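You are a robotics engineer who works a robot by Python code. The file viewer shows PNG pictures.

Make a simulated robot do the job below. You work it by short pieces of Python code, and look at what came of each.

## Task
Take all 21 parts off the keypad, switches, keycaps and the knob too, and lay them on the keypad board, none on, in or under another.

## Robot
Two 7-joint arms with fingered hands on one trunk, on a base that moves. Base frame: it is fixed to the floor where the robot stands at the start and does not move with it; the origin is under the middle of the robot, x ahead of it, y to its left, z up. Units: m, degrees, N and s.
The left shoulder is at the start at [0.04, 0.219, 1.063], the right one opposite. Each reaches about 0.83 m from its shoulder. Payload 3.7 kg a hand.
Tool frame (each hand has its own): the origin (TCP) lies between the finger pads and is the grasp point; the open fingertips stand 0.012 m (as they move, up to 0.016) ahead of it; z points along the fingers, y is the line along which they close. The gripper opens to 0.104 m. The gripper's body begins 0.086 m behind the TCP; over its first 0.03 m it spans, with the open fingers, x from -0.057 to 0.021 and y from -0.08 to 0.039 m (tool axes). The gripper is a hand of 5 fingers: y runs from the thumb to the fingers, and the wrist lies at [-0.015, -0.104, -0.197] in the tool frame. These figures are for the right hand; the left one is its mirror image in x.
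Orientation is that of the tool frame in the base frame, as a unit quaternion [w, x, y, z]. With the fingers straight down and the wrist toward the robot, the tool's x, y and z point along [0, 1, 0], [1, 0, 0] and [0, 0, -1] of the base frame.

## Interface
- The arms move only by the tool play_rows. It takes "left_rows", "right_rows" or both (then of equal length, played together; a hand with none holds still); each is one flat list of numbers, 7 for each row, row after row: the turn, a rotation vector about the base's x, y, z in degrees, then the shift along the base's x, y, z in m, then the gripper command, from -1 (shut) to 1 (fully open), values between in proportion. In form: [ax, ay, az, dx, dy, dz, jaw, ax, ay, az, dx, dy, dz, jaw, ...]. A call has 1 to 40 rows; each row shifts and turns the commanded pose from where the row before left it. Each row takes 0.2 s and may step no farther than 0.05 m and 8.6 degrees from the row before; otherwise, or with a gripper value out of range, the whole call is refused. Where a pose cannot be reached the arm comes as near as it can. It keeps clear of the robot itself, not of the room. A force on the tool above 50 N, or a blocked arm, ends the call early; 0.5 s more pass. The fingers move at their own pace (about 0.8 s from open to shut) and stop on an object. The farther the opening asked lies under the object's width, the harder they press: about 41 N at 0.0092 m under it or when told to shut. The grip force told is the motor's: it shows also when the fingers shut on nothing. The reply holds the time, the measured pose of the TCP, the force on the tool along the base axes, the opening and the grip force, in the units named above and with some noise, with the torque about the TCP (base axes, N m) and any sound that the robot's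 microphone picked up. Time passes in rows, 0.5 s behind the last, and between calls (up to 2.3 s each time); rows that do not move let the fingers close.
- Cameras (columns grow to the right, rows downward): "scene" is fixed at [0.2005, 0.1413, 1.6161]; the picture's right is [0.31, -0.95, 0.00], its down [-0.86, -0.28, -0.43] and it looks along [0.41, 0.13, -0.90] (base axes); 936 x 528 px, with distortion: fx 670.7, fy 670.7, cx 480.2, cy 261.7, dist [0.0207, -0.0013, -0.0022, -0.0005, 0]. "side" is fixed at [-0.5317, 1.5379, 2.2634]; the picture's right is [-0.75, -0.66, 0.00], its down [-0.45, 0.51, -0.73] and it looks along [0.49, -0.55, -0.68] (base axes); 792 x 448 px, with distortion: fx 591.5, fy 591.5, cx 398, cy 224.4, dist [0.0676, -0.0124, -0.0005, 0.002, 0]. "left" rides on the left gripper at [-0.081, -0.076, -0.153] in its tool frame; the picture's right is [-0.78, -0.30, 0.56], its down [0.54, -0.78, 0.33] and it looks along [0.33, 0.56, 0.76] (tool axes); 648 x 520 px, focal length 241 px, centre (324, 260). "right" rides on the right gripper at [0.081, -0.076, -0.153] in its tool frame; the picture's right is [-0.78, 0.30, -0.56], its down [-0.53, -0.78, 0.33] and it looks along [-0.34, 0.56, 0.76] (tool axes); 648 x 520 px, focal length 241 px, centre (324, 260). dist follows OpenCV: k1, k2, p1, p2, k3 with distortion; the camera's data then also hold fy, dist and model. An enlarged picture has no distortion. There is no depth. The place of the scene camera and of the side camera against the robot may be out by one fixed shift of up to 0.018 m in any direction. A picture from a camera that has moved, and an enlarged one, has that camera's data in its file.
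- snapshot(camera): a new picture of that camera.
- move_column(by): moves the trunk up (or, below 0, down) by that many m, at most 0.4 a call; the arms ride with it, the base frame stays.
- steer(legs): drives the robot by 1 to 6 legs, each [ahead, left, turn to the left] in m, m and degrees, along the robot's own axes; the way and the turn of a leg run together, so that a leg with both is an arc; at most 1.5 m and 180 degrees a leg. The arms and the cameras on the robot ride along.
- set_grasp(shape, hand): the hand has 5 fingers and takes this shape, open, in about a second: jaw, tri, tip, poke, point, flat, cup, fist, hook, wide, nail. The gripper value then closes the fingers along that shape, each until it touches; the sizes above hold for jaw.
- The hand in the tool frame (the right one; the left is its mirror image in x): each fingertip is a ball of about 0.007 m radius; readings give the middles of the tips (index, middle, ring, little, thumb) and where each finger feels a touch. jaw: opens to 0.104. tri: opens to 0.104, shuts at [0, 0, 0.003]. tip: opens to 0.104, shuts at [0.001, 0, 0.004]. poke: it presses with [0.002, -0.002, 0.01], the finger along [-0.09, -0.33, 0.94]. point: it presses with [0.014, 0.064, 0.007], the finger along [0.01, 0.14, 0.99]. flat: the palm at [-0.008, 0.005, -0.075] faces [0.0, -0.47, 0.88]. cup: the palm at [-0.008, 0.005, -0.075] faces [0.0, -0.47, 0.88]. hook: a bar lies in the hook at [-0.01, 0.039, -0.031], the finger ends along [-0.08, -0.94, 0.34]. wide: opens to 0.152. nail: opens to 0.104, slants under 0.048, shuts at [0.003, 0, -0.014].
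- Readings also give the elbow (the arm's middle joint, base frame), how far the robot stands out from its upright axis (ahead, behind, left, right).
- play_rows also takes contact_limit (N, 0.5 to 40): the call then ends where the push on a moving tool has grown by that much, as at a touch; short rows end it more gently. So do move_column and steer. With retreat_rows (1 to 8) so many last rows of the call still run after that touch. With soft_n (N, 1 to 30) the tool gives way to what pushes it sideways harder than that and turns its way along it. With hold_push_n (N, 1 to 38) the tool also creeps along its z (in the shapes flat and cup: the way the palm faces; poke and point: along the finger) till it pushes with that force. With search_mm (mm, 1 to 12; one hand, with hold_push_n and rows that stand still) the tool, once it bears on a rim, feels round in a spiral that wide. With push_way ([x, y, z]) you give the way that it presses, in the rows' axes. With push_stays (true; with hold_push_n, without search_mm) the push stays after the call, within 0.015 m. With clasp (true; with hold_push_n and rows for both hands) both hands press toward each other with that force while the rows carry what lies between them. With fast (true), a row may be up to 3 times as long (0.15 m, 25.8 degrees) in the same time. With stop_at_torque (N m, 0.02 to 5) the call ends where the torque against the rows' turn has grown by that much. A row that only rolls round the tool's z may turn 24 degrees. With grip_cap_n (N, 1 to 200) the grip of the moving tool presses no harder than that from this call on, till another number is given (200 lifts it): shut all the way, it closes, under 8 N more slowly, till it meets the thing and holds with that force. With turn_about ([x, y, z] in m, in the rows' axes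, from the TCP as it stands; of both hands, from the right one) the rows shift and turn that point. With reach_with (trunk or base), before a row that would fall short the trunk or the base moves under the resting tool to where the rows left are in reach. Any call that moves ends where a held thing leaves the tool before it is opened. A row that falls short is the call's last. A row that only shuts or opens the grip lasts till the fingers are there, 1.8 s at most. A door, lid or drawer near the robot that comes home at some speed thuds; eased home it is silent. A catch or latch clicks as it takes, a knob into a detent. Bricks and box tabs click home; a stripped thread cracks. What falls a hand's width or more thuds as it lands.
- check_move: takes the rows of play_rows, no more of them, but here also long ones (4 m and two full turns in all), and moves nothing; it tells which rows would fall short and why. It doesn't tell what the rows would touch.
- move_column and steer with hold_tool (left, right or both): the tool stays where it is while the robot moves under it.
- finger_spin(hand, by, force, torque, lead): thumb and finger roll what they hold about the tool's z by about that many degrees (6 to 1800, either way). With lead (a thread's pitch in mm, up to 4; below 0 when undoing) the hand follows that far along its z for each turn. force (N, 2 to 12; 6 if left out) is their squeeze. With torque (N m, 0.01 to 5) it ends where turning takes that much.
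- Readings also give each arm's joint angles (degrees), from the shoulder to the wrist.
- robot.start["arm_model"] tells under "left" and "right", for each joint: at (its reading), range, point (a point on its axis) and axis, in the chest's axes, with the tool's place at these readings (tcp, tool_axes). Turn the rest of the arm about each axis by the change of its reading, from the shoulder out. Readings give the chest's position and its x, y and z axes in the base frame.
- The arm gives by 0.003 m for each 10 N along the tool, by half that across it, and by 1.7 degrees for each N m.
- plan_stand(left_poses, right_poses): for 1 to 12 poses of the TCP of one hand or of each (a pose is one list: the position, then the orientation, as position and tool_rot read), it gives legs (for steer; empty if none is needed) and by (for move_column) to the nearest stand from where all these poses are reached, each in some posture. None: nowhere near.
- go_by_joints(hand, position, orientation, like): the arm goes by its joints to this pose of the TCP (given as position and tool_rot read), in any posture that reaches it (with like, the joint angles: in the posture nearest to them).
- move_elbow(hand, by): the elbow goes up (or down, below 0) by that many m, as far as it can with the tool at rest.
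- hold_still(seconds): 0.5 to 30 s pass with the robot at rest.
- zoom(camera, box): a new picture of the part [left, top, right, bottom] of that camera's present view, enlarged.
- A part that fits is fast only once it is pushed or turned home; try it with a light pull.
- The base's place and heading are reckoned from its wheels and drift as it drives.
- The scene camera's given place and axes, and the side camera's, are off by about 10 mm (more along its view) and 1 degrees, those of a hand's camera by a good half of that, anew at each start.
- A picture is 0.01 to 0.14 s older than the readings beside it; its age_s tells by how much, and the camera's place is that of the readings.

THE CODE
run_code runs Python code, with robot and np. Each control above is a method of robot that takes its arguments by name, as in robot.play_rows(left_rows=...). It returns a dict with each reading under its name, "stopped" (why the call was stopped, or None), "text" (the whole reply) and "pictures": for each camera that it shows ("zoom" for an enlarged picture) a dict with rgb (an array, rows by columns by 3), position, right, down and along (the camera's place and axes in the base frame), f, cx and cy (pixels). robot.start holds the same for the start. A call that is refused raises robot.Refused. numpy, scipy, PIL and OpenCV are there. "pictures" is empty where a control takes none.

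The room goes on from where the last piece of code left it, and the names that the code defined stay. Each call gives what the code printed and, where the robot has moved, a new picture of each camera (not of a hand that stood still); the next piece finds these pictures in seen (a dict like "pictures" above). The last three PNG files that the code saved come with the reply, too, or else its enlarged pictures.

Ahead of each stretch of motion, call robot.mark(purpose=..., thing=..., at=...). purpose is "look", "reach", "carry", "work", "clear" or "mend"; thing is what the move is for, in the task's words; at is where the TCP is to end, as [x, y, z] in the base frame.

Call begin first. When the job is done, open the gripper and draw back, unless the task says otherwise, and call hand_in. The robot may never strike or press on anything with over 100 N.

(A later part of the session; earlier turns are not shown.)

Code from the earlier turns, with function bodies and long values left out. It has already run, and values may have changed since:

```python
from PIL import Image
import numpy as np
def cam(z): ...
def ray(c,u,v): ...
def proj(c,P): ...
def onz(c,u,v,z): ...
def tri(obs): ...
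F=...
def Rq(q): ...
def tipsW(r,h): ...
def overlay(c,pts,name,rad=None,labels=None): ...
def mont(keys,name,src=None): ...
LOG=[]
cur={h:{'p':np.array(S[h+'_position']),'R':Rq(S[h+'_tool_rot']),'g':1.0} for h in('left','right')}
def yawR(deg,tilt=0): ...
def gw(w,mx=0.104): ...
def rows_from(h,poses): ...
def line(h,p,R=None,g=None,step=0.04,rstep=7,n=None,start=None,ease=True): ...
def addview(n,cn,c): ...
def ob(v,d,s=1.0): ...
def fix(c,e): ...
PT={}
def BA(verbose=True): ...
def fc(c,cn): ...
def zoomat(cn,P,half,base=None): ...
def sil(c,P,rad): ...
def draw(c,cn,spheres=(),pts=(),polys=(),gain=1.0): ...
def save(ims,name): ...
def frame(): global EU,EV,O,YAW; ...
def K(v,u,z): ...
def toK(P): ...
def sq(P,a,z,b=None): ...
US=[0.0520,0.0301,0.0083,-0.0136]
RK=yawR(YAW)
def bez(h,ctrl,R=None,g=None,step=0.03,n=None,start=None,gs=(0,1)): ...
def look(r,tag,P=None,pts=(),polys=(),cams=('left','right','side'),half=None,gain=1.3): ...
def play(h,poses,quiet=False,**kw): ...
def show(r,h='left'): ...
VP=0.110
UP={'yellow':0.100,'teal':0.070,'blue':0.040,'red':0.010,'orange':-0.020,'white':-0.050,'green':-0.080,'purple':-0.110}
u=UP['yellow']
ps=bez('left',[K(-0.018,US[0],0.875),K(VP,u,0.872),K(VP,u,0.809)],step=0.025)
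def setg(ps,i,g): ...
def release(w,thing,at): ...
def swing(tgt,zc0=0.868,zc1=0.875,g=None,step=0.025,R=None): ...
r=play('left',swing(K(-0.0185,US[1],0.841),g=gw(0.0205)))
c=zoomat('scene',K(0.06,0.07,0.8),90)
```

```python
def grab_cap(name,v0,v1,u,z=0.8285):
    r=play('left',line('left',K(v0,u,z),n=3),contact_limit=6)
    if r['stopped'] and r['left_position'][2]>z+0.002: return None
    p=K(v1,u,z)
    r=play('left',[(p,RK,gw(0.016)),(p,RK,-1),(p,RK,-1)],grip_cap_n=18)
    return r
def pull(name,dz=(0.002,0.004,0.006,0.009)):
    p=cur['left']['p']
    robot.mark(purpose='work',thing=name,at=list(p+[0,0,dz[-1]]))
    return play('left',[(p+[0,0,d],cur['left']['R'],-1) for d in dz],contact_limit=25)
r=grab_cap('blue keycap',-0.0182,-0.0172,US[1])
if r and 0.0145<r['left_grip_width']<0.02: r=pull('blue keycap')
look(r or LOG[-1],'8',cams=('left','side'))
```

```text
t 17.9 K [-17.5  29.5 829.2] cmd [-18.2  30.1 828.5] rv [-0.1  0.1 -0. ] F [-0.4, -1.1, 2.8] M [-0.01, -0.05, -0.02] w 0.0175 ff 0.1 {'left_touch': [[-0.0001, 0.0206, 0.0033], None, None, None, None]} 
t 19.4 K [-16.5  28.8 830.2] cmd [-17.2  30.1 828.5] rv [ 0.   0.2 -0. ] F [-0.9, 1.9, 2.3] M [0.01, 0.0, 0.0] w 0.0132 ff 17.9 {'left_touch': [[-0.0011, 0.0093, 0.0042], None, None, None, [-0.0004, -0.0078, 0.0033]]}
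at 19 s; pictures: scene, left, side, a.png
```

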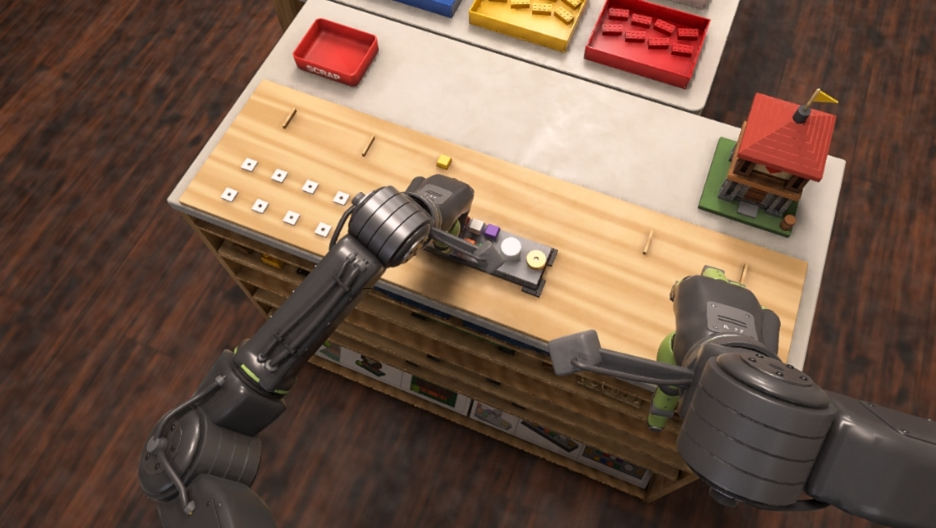

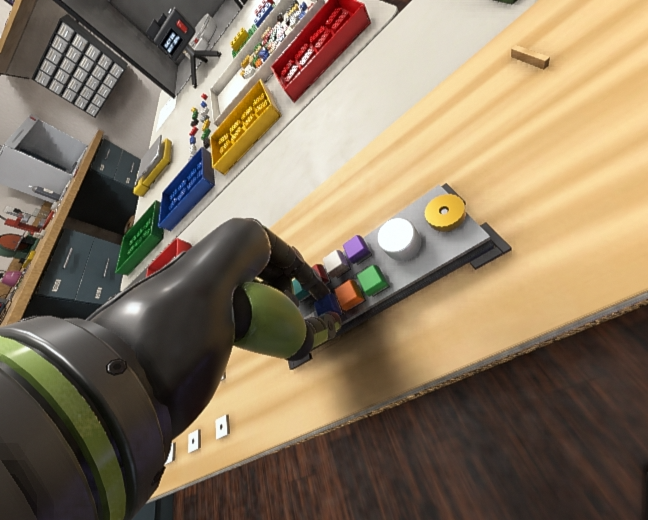

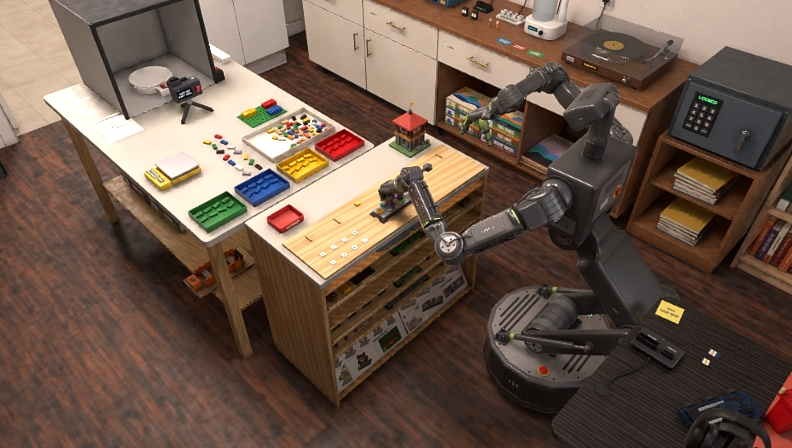

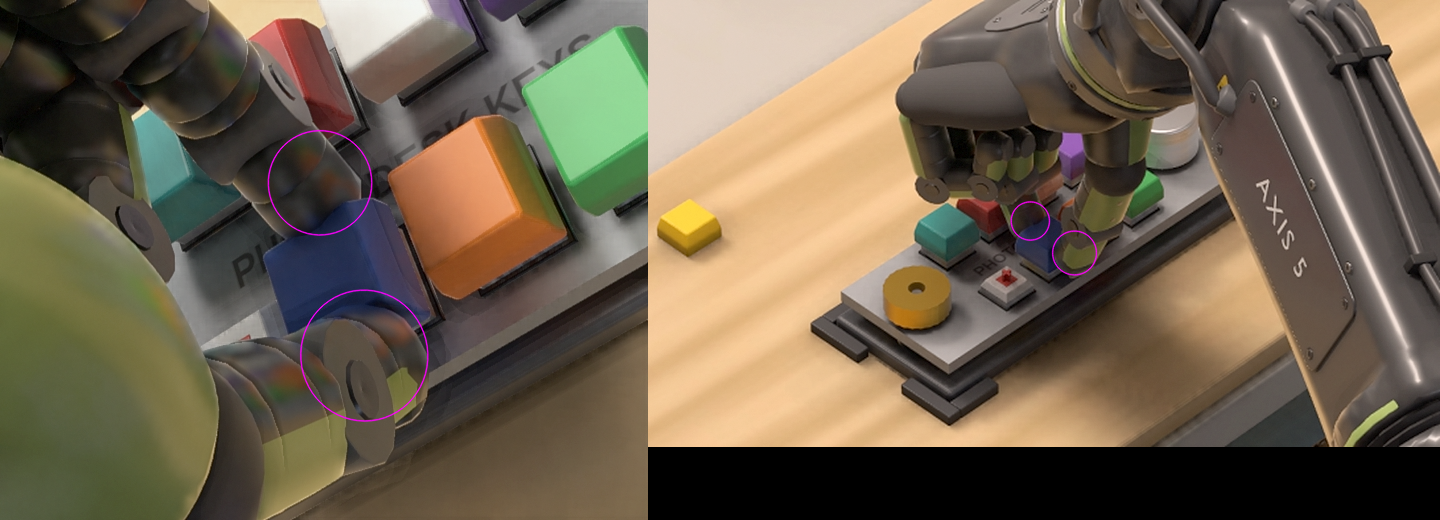

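```python
def held(r,lo,hi):
    t=r.get('left_touch')
    if not t or t[0] is None or t[4] is None: return False
    return lo<t[0][1]-t[4][1]<hi
def place_cap(name):
    u=UP[name];p=cur['left']['p']
    robot.mark(purpose='carry',thing=name+' keycap',at=list(K(VP,u,0.8042)))
    ps=bez('left',[[p[0],p[1],0.875],K(VP,u,0.872),K(VP,u,0.810)],step=0.025)
    ps+=[(K(VP,u,0.8065),RK,-1),(K(VP,u,0.8045),RK,-1)]
    r=play('left',ps)
    return r
UP={'yellow':0.100,'blue':0.070,'orange':0.040,'green':0.010,'teal':-0.020,'red':-0.050,'white':-0.080,'purple':-0.110}
r=pull('blue keycap')
assert held(r,0.013,0.021) and r.get('heard')
r=place_cap('blue')
assert held(r,0.013,0.021)
r=release(0.025,'blue keycap',None); show(r)
robot.mark(purpose='reach',thing='orange keycap',at=list(K(-0.017,US[2],0.828)))
r=play('left',swing(K(-0.0185,US[2],0.841),g=gw(0.0205)))
look(r,'9',pts=[PT[n] for n in F],cams=('left','side'))
```

```text
t 20.6 K [-17.7  30.8 837.6] cmd [-17.2  30.1 837.5] rv [ 0.   0.2 -0. ] F [-0.1, 0.3, 0.6] M [-0.02, -0.01, -0.01] w 0.0132 ff 18.3 {'left_touch': [[-0.002, 0.0092, 0.0036], None, None, None, [-0.0003, -0.0077, 0.004]], 'heard': 'pop'} 
t 22.8 K [110.6  69.6 804.3] cmd [110.   70.  804.5] rv [-0.1  0.2  0.1] F [1.0, 0.1, -0.2] M [0.01, 0.0, 0.03] w 0.0132 ff 17.9 {'left_touch': [[-0.0005, 0.0098, 0.0041], None, None, None, [0.0005, -0.0069, 0.0037]]} 
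t 24.0 K [110.6  69.8 804.5] cmd [110.   70.  804.5] rv [-0.1  0.1  0.1] F [0.1, -0.3, 0.7] M [0.02, -0.01, -0.01] w 0.0243 ff 0.1 {} 
t 26.0 K [-19.5   7.8 841.4] cmd [-18.5   8.3 841. ] rv [0.  0.  0.1] F [0.0, -0.6, 0.2] M [-0.01, 0.03, 0.01] w 0.0194 ff 0.2 {}
at 26 s; pictures: scene, left, side, a.png
```

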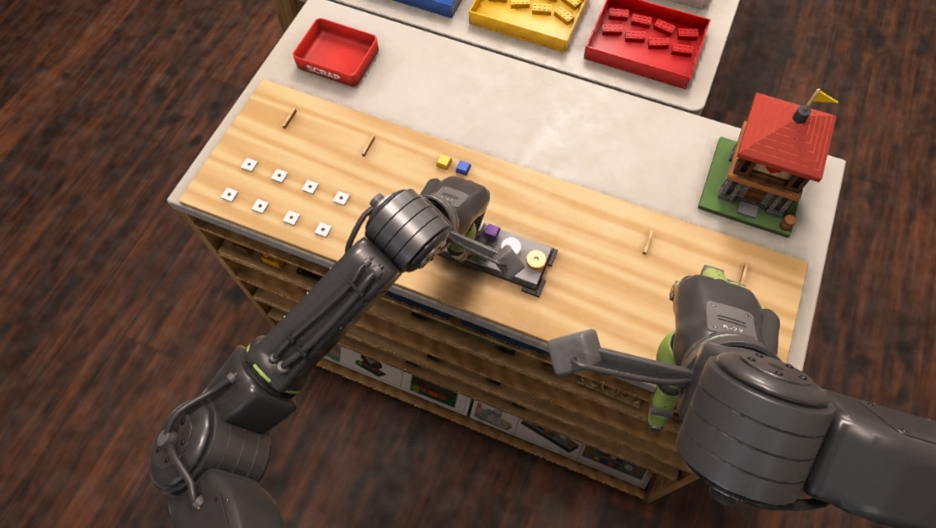

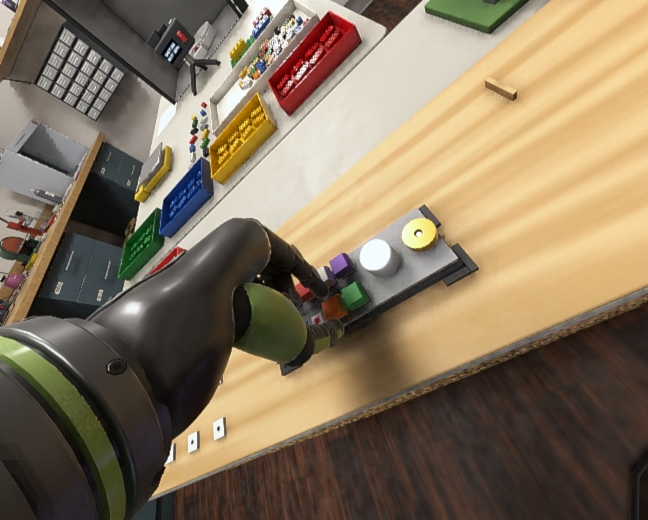

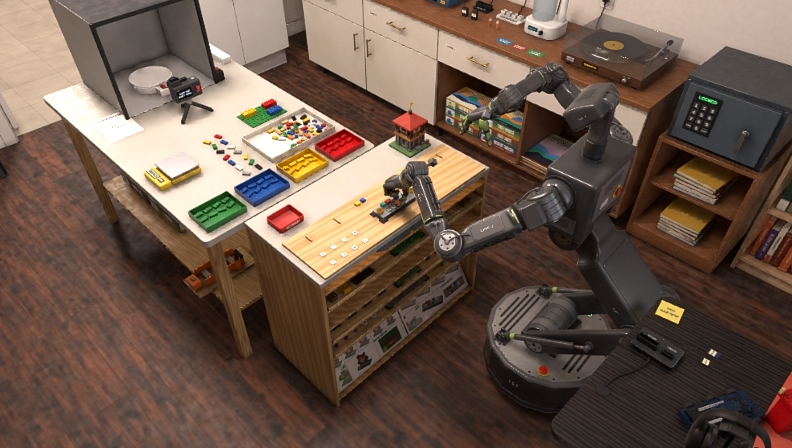

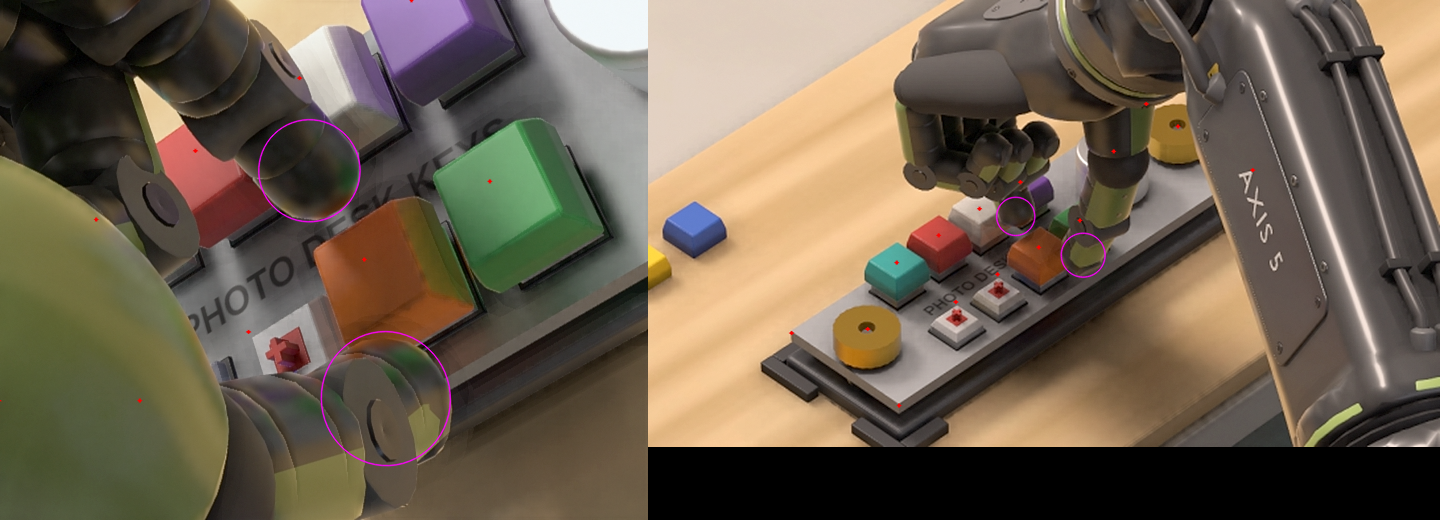

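```python
def cap_cycle(name,v0,v1,u,nxt,nxt_at,nw):
    r=grab_cap(name,v0,v1,u)
    assert r and held(r,0.013,0.021)
    r=pull(name+' keycap')
    assert held(r,0.013,0.021) and r.get('heard')
    r=place_cap(name)
    assert held(r,0.013,0.021)
    r=release(0.025,name+' keycap',None)
    if nxt:
        robot.mark(purpose='reach',thing=nxt,at=list(nxt_at-[0,0,0.0125]))
        r=play('left',swing(nxt_at,g=gw(nw)))
    return r
r=cap_cycle('orange',-0.0182,-0.0172,US[2],'green keycap',K(-0.0185,US[3],0.841),0.0205)
r=cap_cycle('green',-0.0182,-0.0172,US[3],'teal keycap',K(0.015,US[0],0.841),0.0215)
look(r,'10',pts=[PT[n] for n in F],cams=('left','side'))
```

```text
t 27.0 K [-18.1   7.7 829.5] cmd [-18.2   8.3 828.5] rv [-0.2  0.  -0.1] F [0.3, -0.4, 2.7] M [-0.02, -0.05, -0.02] w 0.0195 ff 0.2 {'left_touch': [[0.0004, 0.0205, 0.0035], None, None, None, None]} 
t 28.3 K [-17.1   9.1 829. ] cmd [-17.2   8.3 828.5] rv [0.  0.  0.3] F [0.8, 1.8, 3.2] M [-0.02, -0.04, 0.09] w 0.0146 ff 18.0 {'left_touch': [[-0.0029, 0.0092, 0.005], None, None, None, [-0.0013, -0.0071, 0.0036]]} 
t 29.6 K [-17.    7.5 837.9] cmd [-17.2   8.3 837.5] rv [-0.1 -0.1  0.1] F [-0.9, -0.6, 0.1] M [0.02, 0.01, 0.04] w 0.0148 ff 18.3 {'left_touch': [[-0.0019, 0.0093, 0.003], None, None, None, [-0.0001, -0.007, 0.002]], 'heard': 'pop'} 
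t 31.8 K [111.1  40.2 804.6] cmd [110.   40.  804.5] rv [-0.1  0.1  0.1] F [0.5, -0.3, 0.9] M [-0.02, 0.02, 0.02] w 0.0147 ff 18.0 {'left_touch': [[-0.0038, 0.0091, 0.0041], None, None, None, [-0.003, -0.0068, 0.0038]]} 
t 34.9 K [-17.6 -12.9 839.9] cmd [-18.5 -13.6 841. ] rv [0.  0.  0.1] F [-0.6, -0.2, -0.7] M [-0.03, -0.02, -0.01] w 0.0197 ff 0.1 {} 
t 35.9 K [-16.9 -14.1 829.2] cmd [-18.2 -13.6 828.5] rv [-0.2  0.  -0. ] F [-0.4, -0.6, 2.7] M [-0.02, -0.05, -0.03] w 0.0198 ff 0.1 {'left_touch': [[-0.0001, 0.0198, 0.0028], None, None, None, None]} 
t 37.2 K [-16.9 -10.6 829.6] cmd [-17.2 -13.6 828.5] rv [-0.  -0.2  0.5] F [2.4, 2.9, 3.0] M [0.01, -0.06, 0.16] w 0.0177 ff 18.0 {'left_touch': [[-0.006, 0.01, 0.0057], None, None, None, [-0.0021, -0.0064, 0.0024]]} 
t 38.9 K [-17.  -14.  836.7] cmd [-17.2 -13.6 837.5] rv [-0.2  0.2  0.1] F [0.0, 0.6, -0.1] M [-0.02, 0.03, 0.0] w 0.0153 ff 17.8 {'left_touch': [[-0.0004, 0.0085, 0.0046], None, None, None, [-0.0023, -0.0079, 0.0031]], 'heard': 'pop'} 
t 41.0 K [110.6  10.7 803.5] cmd [110.   10.  804.5] rv [-0.1  0.1 -0. ] F [-0.1, -0.3, 0.5] M [0.0, 0.0, 0.01] w 0.0157 ff 18.7 {'left_touch': [[-0.0007, 0.0091, 0.0038], None, None, None, [0.0001, -0.0071, 0.0037]]} 
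t 43.6 K [ 15.   52.3 840.1] cmd [ 15.  52. 841.] rv [-0.1  0.1  0.1] F [0.1, 1.2, 0.3] M [0.0, 0.01, 0.01] w 0.0205 ff 0.0 {}
at 44 s; pictures: scene, left, side, a.png
```

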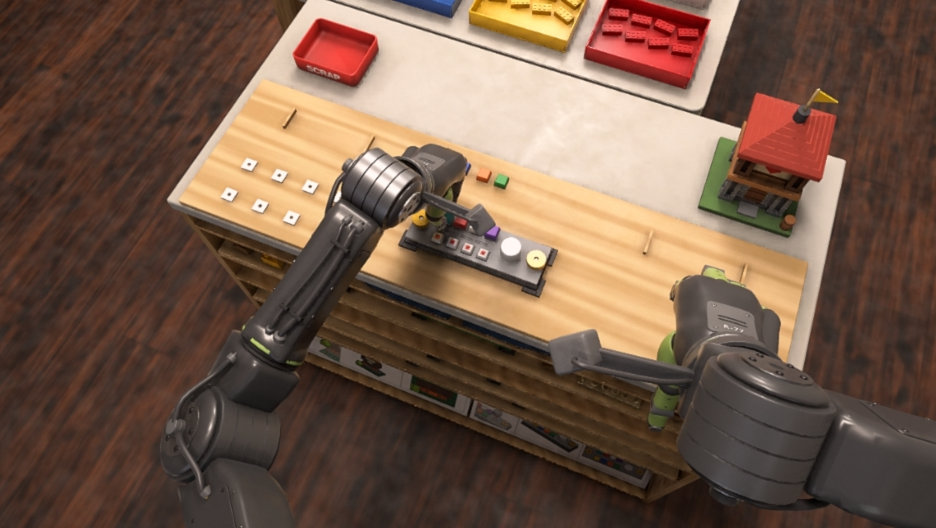

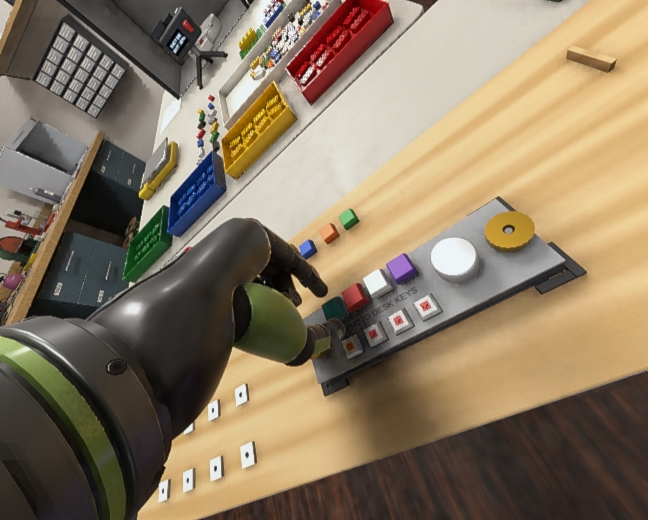

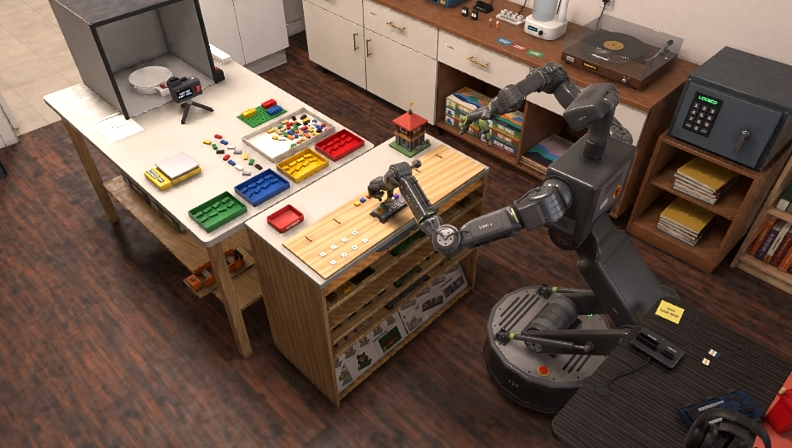

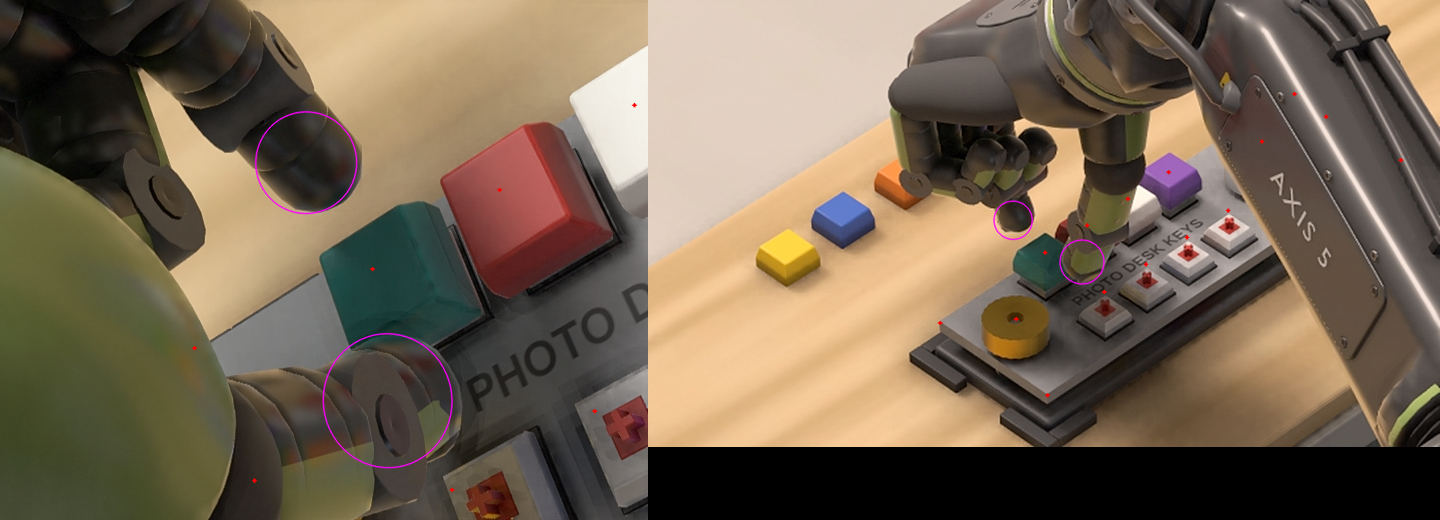

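```python
r=cap_cycle('teal',0.015,0.015,US[0],'red keycap',K(0.015,US[1],0.841),0.0215)
r=cap_cycle('red',0.015,0.015,US[1],'white keycap',K(0.015,US[2],0.841),0.0215)
look(r,'11',pts=[PT[n] for n in F],cams=('left','side'))
```

```text
t 45.2 K [ 14.4  52.3 827.8] cmd [ 15.   52.  828.5] rv [0.  0.  0.1] F [0.0, 0.3, -0.1] M [0.0, -0.02, -0.03] w 0.0205 ff 0.1 {} 
t 46.6 K [ 14.   50.6 828.6] cmd [ 15.   52.  828.5] rv [0.  0.  0.1] F [0.0, 0.5, 1.0] M [0.03, 0.02, 0.0] w 0.0166 ff 18.3 {'left_touch': [[-0.0014, 0.0099, 0.0035], None, None, None, [0.0, -0.0067, 0.0027]]} 
t 47.8 K [ 15.2  51.6 837.4] cmd [ 15.   52.  837.5] rv [-0.1  0.1 -0. ] F [-0.1, 0.3, -0.9] M [-0.02, 0.01, 0.06] w 0.0165 ff 18.9 {'left_touch': [[-0.0015, 0.0096, 0.0037], None, None, None, [-0.0009, -0.0073, 0.0033]], 'heard': 'pop'} 
t 49.9 K [111.  -20.6 805.8] cmd [110.  -20.  804.5] rv [-0.1  0.1 -0. ] F [0.4, 0.5, -0.4] M [0.01, -0.03, 0.0] w 0.0165 ff 17.8 {'left_touch': [[-0.0006, 0.0097, 0.0042], None, None, None, [-0.0005, -0.0069, 0.0036]]} 
t 52.7 K [ 16.8  29.7 840.5] cmd [ 15.   30.1 841. ] rv [-0.1  0.1 -0. ] F [-0.5, -0.7, 0.2] M [0.01, 0.01, 0.0] w 0.0206 ff 0.0 {} 
t 53.7 K [ 15.2  29.5 826.5] cmd [ 15.   30.1 828.5] rv [-0.1  0.2 -0. ] F [0.0, -0.9, 0.3] M [0.01, -0.02, 0.02] w 0.0206 ff 0.0 {} 
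t 55.6 K [ 15.9  29.7 829. ] cmd [ 15.   30.1 828.5] rv [-0.1  0.1 -0. ] F [-1.0, 0.3, 0.9] M [-0.01, -0.01, 0.02] w 0.0167 ff 17.9 {'left_touch': [[-0.0012, 0.009, 0.0041], None, None, None, [0.0, -0.0087, 0.0023]]} 
t 56.9 K [ 16.   30.  835.5] cmd [ 15.   30.1 837.5] rv [-0.1  0.1 -0. ] F [-0.5, -1.4, 0.3] M [-0.03, 0.02, 0.04] w 0.0165 ff 17.8 {'left_touch': [[-0.0012, 0.0091, 0.0038], None, None, None, [-0.0004, -0.008, 0.0025]], 'heard': 'pop'} 
t 59.0 K [110.8 -50.9 803.6] cmd [110.  -50.  804.5] rv [ 0.   0.2 -0. ] F [0.4, -0.2, 1.0] M [0.02, -0.01, 0.01] w 0.0165 ff 17.9 {'left_touch': [[-0.0016, 0.0087, 0.0037], None, None, None, [0.0, -0.0075, 0.0025]]} 
t 61.9 K [ 15.7   7.3 839.9] cmd [ 15.    8.3 841. ] rv [-0.1  0.1 -0. ] F [-0.5, -0.4, -0.1] M [0.0, -0.01, -0.01] w 0.0208 ff 0.1 {}
at 62 s; pictures: scene, left, side, a.png
```

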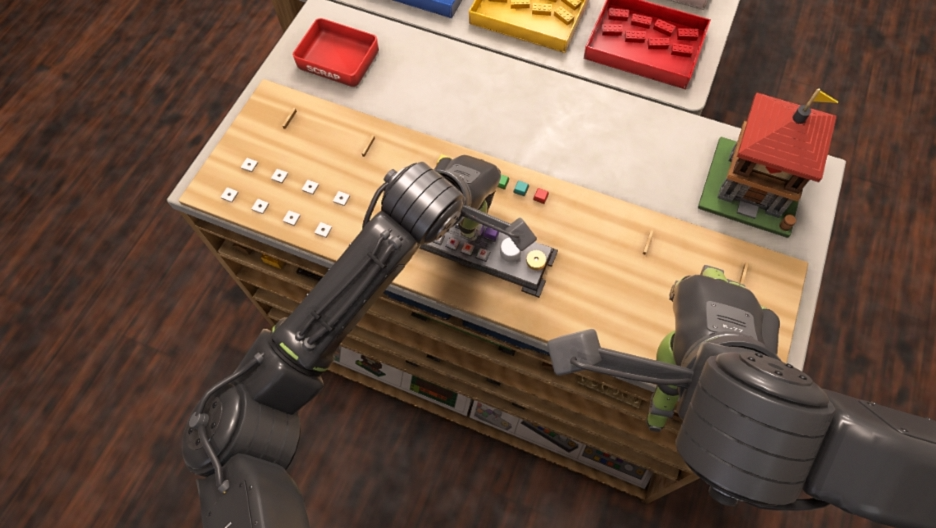

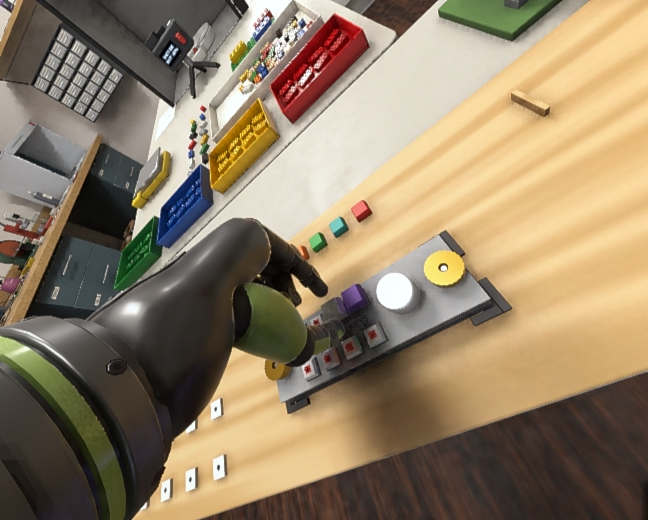

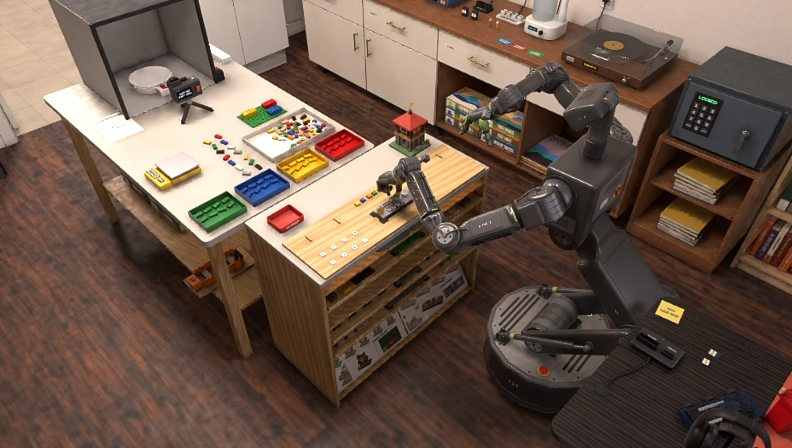

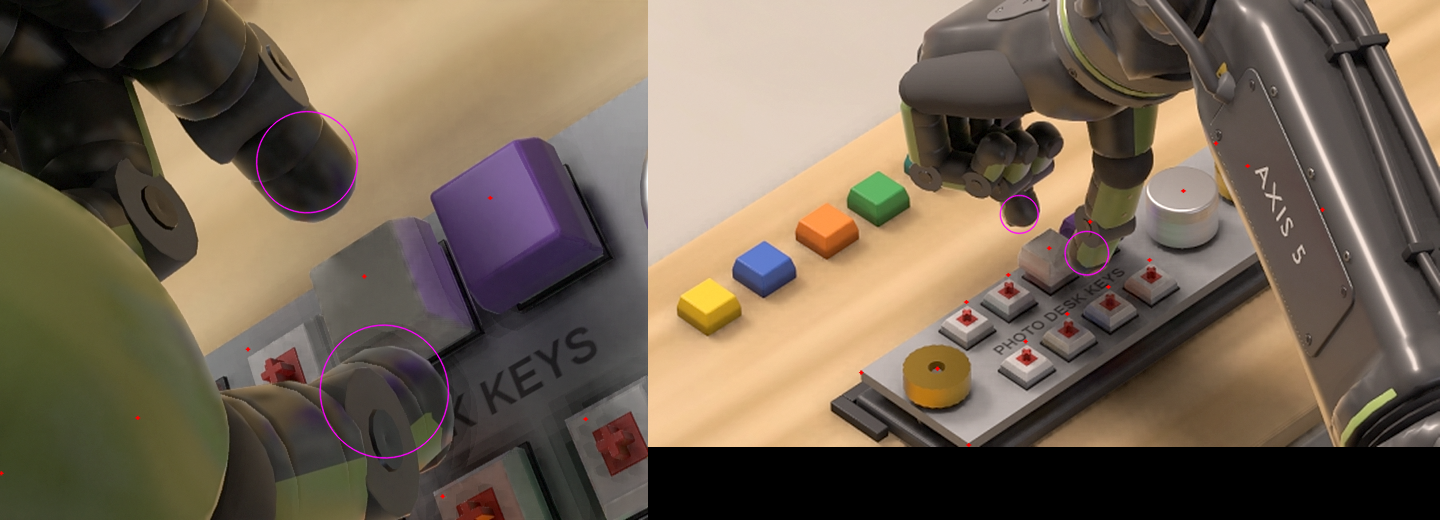

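```python
UK=-0.0473
r=cap_cycle('white',0.015,0.015,US[2],'purple keycap',K(0.015,US[3],0.841),0.0215)
r=cap_cycle('purple',0.015,0.015,US[3],'knob',K(-0.001,UK,0.849),0.037)
def circ(P,rad,z):
    t=np.linspace(0,2*np.pi,50)
    return np.stack([P[0]+rad*np.cos(t),P[1]+rad*np.sin(t),np.full(50,z)],1)
look(r,'12',pts=[PT['knob'],PT['nutR']],polys=[circ(PT['knob'],0.014,0.833),circ(PT['knob'],0.014,0.818),circ(PT['nutR'],0.012,0.8255),circ(PT['nutR'],0.012,0.8155)],cams=('left','side'))
```

```text
t 62.9 K [ 16.4   7.8 825.5] cmd [ 15.    8.3 828.5] rv [-0.1  0.2 -0. ] F [0.4, -0.5, 0.3] M [0.01, -0.01, -0.01] w 0.0208 ff 0.1 {} 
t 64.4 K [ 16.4   7.8 825.9] cmd [ 15.    8.3 828.5] rv [-0.1  0.1 -0. ] F [0.2, 0.5, 0.8] M [0.0, 0.02, 0.02] w 0.0168 ff 18.6 {'left_touch': [[-0.0012, 0.0092, 0.0024], None, None, None, [0.0004, -0.0087, 0.0031]], 'heard': 'pop'} 
t 65.6 K [ 15.7   8.1 835.6] cmd [ 15.    8.3 837.5] rv [-0.1  0.1 -0. ] F [0.5, -0.2, 0.4] M [-0.02, -0.04, 0.01] w 0.0164 ff 18.1 {'left_touch': [[-0.003, 0.0089, 0.0031], None, None, None, [-0.0029, -0.0088, 0.0024]]} 
Traceback (most recent call last):
  File "code24", line 3, in <module>
    r=cap_cycle('white',0.015,0.015,US[2],'purple keycap',K(0.015,US[3],0.841),0.0215)
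  File "code22", line 6, in cap_cycle
    assert held(r,0.013,0.021) and r.get('heard')
           ^^^^^^^^^^^^^^^^^^^^^^^^^^^^^^^^^^^^^^
AssertionError
at 66 s; pictures: scene, left, side
```

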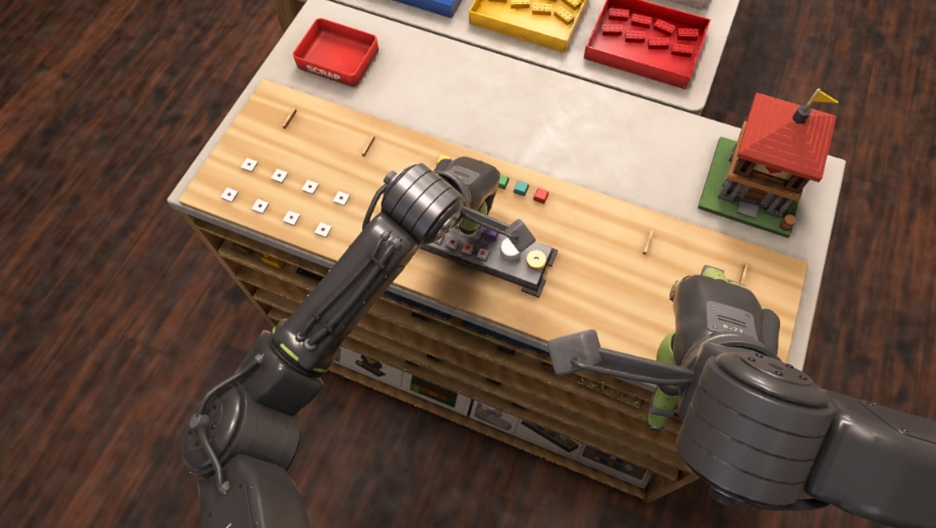

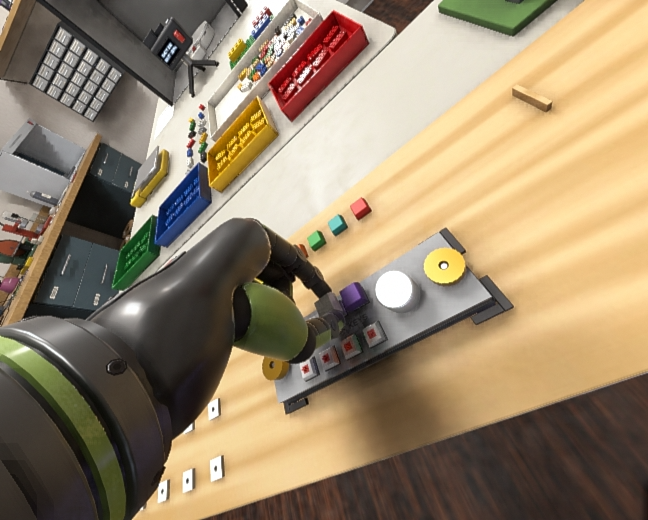

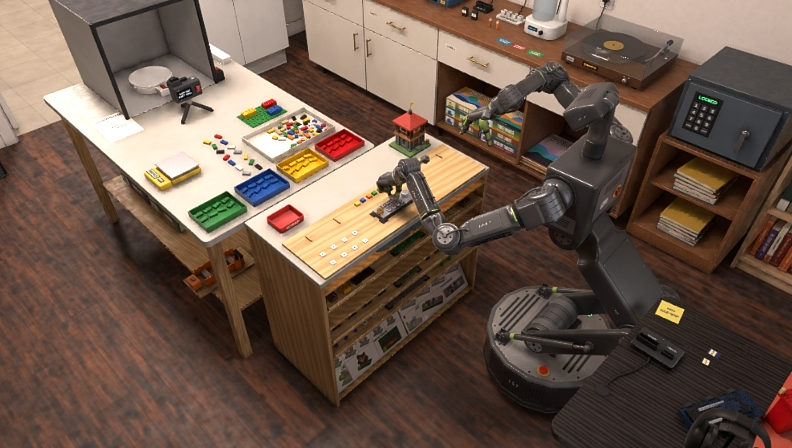

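```python
look(LOG[-1],'12',cams=('left','side','right'))
```

```text
at 66 s; pictures: a.png, b.png
```

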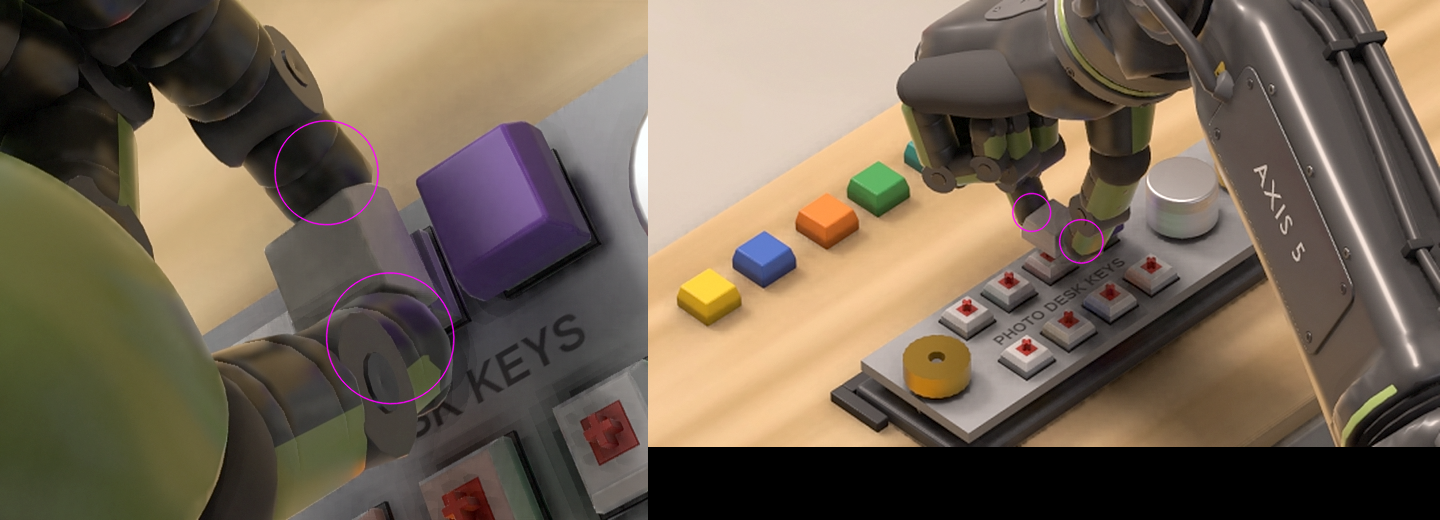

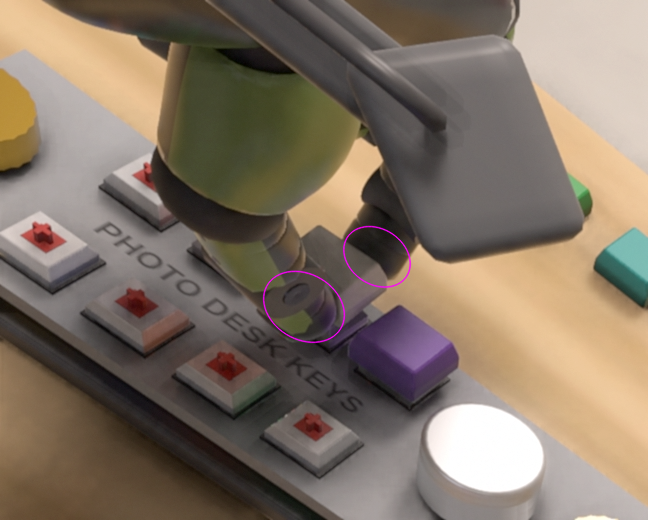

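```python
r=place_cap('white')
assert held(r,0.013,0.021)
r=release(0.025,'white keycap',None)
robot.mark(purpose='reach',thing='purple keycap',at=list(K(0.015,US[3],0.829)))
r=play('left',swing(K(0.015,US[3],0.841),g=gw(0.0215)))
r=grab_cap('purple',0.015,0.015,US[3],z=0.830)
assert r and held(r,0.013,0.021)
r=pull('purple keycap')
assert held(r,0.013,0.021) and abs(r['left_force'][2])<2.5
r=place_cap('purple')
assert held(r,0.013,0.021)
r=release(0.025,'purple keycap',None)
robot.mark(purpose='reach',thing='knob',at=list(K(-0.001,UK,0.830)))
r=play('left',swing(K(-0.001,UK,0.850),zc1=0.885,g=gw(0.037)))
def circ(P,rad,z):
    t=np.linspace(0,2*np.pi,50)
    return np.stack([P[0]+rad*np.cos(t),P[1]+rad*np.sin(t),np.full(50,z)],1)
look(r,'13',pts=[PT['knob'],PT['nutR']],polys=[circ(PT['knob'],0.014,0.833),circ(PT['knob'],0.014,0.818),circ(PT['nutR'],0.012,0.8255),circ(PT['nutR'],0.012,0.8155)],cams=('left','side'))
```

```text
t 67.8 K [111.  -80.6 803.8] cmd [110.  -80.  804.5] rv [ 0.   0.2 -0. ] F [-1.0, 0.0, 0.7] M [-0.02, -0.02, -0.03] w 0.0164 ff 18.0 {'left_touch': [[-0.0031, 0.0102, 0.0038], None, None, None, [-0.0031, -0.0088, 0.0024]]} 
t 70.7 K [ 15.4 -15.9 838.8] cmd [ 15.  -13.6 841. ] rv [-0.2  0.   0.1] F [-1.0, -0.7, -0.2] M [-0.01, -0.02, 0.02] w 0.0204 ff 0.1 {} 
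t 71.9 K [ 14.8 -15.  828.4] cmd [ 15.  -13.6 830. ] rv [-0.1  0.1  0.1] F [-0.1, -0.8, 0.1] M [0.02, 0.02, -0.01] w 0.0204 ff 0.0 {} 
t 73.4 K [ 14.9 -14.1 829. ] cmd [ 15.  -13.6 830. ] rv [-0.2  0.   0.1] F [0.8, -0.5, 1.7] M [0.0, 0.0, 0.02] w 0.0149 ff 17.7 {'left_touch': [[-0.001, 0.0094, 0.004], None, None, None, [0.0004, -0.0085, 0.0026]]} 
t 74.5 K [ 15.2 -13.5 836.8] cmd [ 15.  -13.6 839. ] rv [-0.2  0.   0.1] F [0.2, -1.1, 0.1] M [0.0, 0.01, 0.0] w 0.0144 ff 17.5 {'left_touch': [[-0.0015, 0.0089, 0.0038], None, None, None, [0.0003, -0.0076, 0.0033]], 'heard': 'pop'} 
t 76.6 K [ 111.2 -111.3  804.5] cmd [ 110.  -110.   804.5] rv [-0.1  0.1 -0.1] F [-0.6, 1.0, 1.8] M [-0.02, -0.03, -0.02] w 0.0144 ff 18.6 {'left_touch': [[-0.0009, 0.0103, 0.0059], None, None, None, [-0.0011, -0.0081, 0.0036]]} 
t 79.8 K [  0.4 -46.3 848.6] cmd [ -1.  -47.3 850. ] rv [-0.1  0.1  0.1] F [0.2, -0.1, -1.3] M [0.0, 0.01, 0.0] w 0.0362 ff 0.0 {}
at 80 s; pictures: scene, left, side, a.png
```

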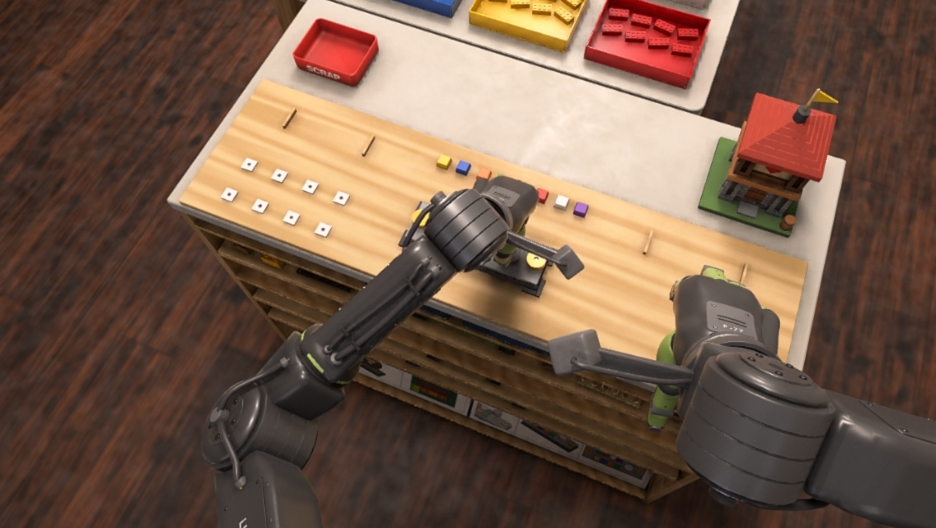

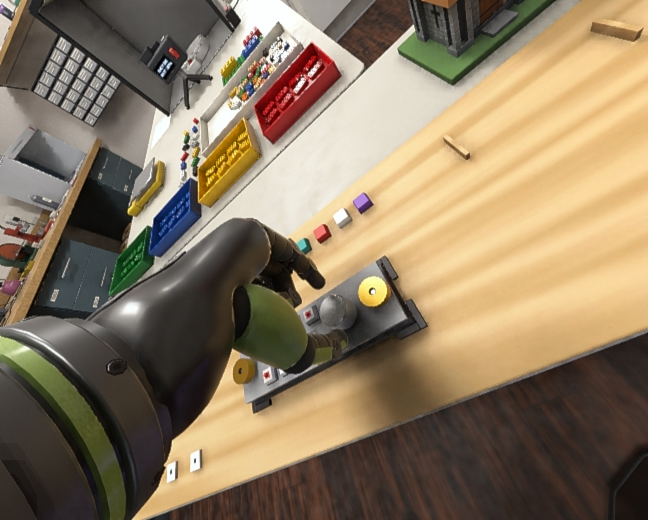

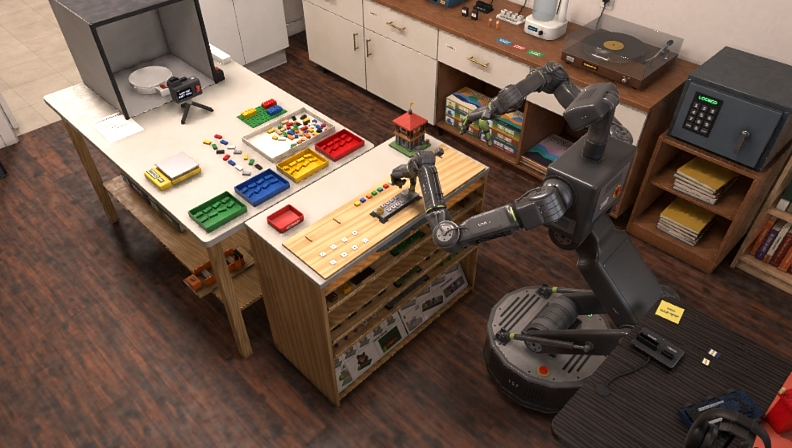

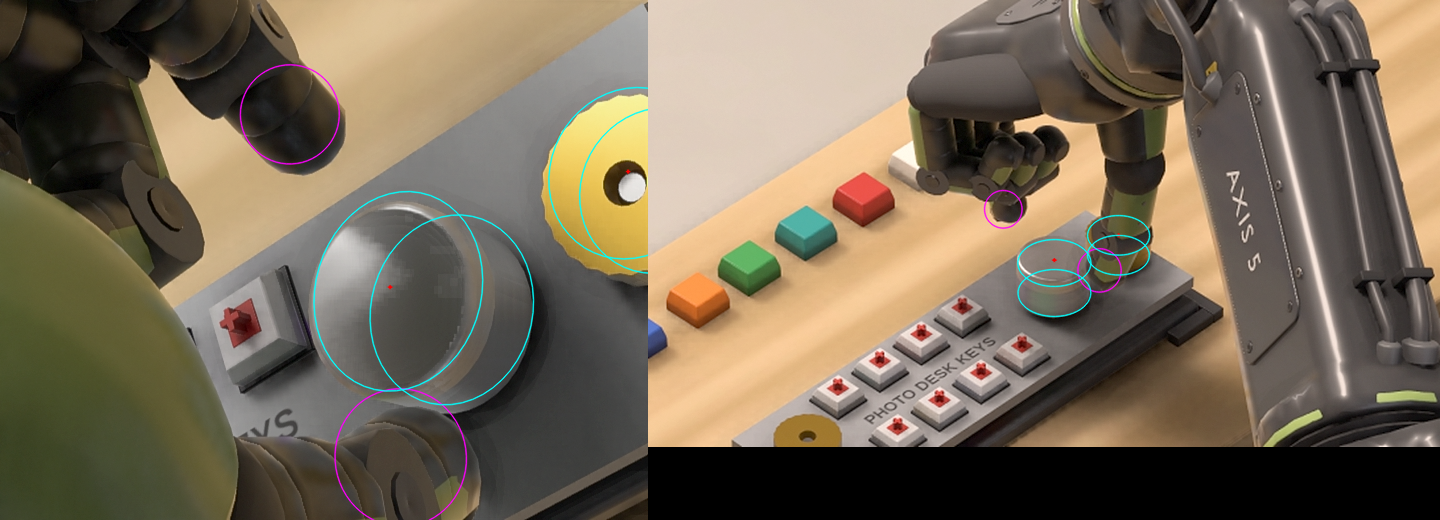

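```python
p=K(-0.0012,UK+0.0003,0.831)
r=play('left',line('left',p,n=4),contact_limit=5)
assert not r['stopped']
r=play('left',[(p,RK,gw(0.028)),(p,RK,-1),(p,RK,-1)],grip_cap_n=20)
assert held(r,0.024,0.032)
r=pull('knob',dz=(0.002,0.004,0.006,0.009,0.012,0.016))
look(r,'14',cams=('left','side'))
```

```text
t 81.0 K [  0.4 -47.1 828.8] cmd [ -1.2 -47.  831. ] rv [-0.2  0.3  0.1] F [-0.4, 0.3, -1.0] M [-0.02, 0.01, 0.02] w 0.0362 ff 0.1 {} 
t 82.5 K [ -0.6 -47.5 829.2] cmd [ -1.2 -47.  831. ] rv [-0.1  0.2 -0.2] F [0.6, -2.2, 0.4] M [-0.01, 0.0, -0.02] w 0.0251 ff 20.0 {'left_touch': [[0.0008, 0.0145, 0.0024], None, None, None, [-0.0003, -0.0131, 0.0014]]} 
t 84.2 K [ -0.3 -47.8 843.1] cmd [ -1.2 -47.  847. ] rv [-0.2  0.3  0.1] F [0.1, 1.5, -6.5] M [0.0, 0.05, 0.03] w 0.0247 ff 20.3 {'left_touch': [[0.0011, 0.0152, 0.0024], None, None, None, [0.0005, -0.0126, 0.0014]]}
at 84 s; pictures: scene, left, side, a.png
```

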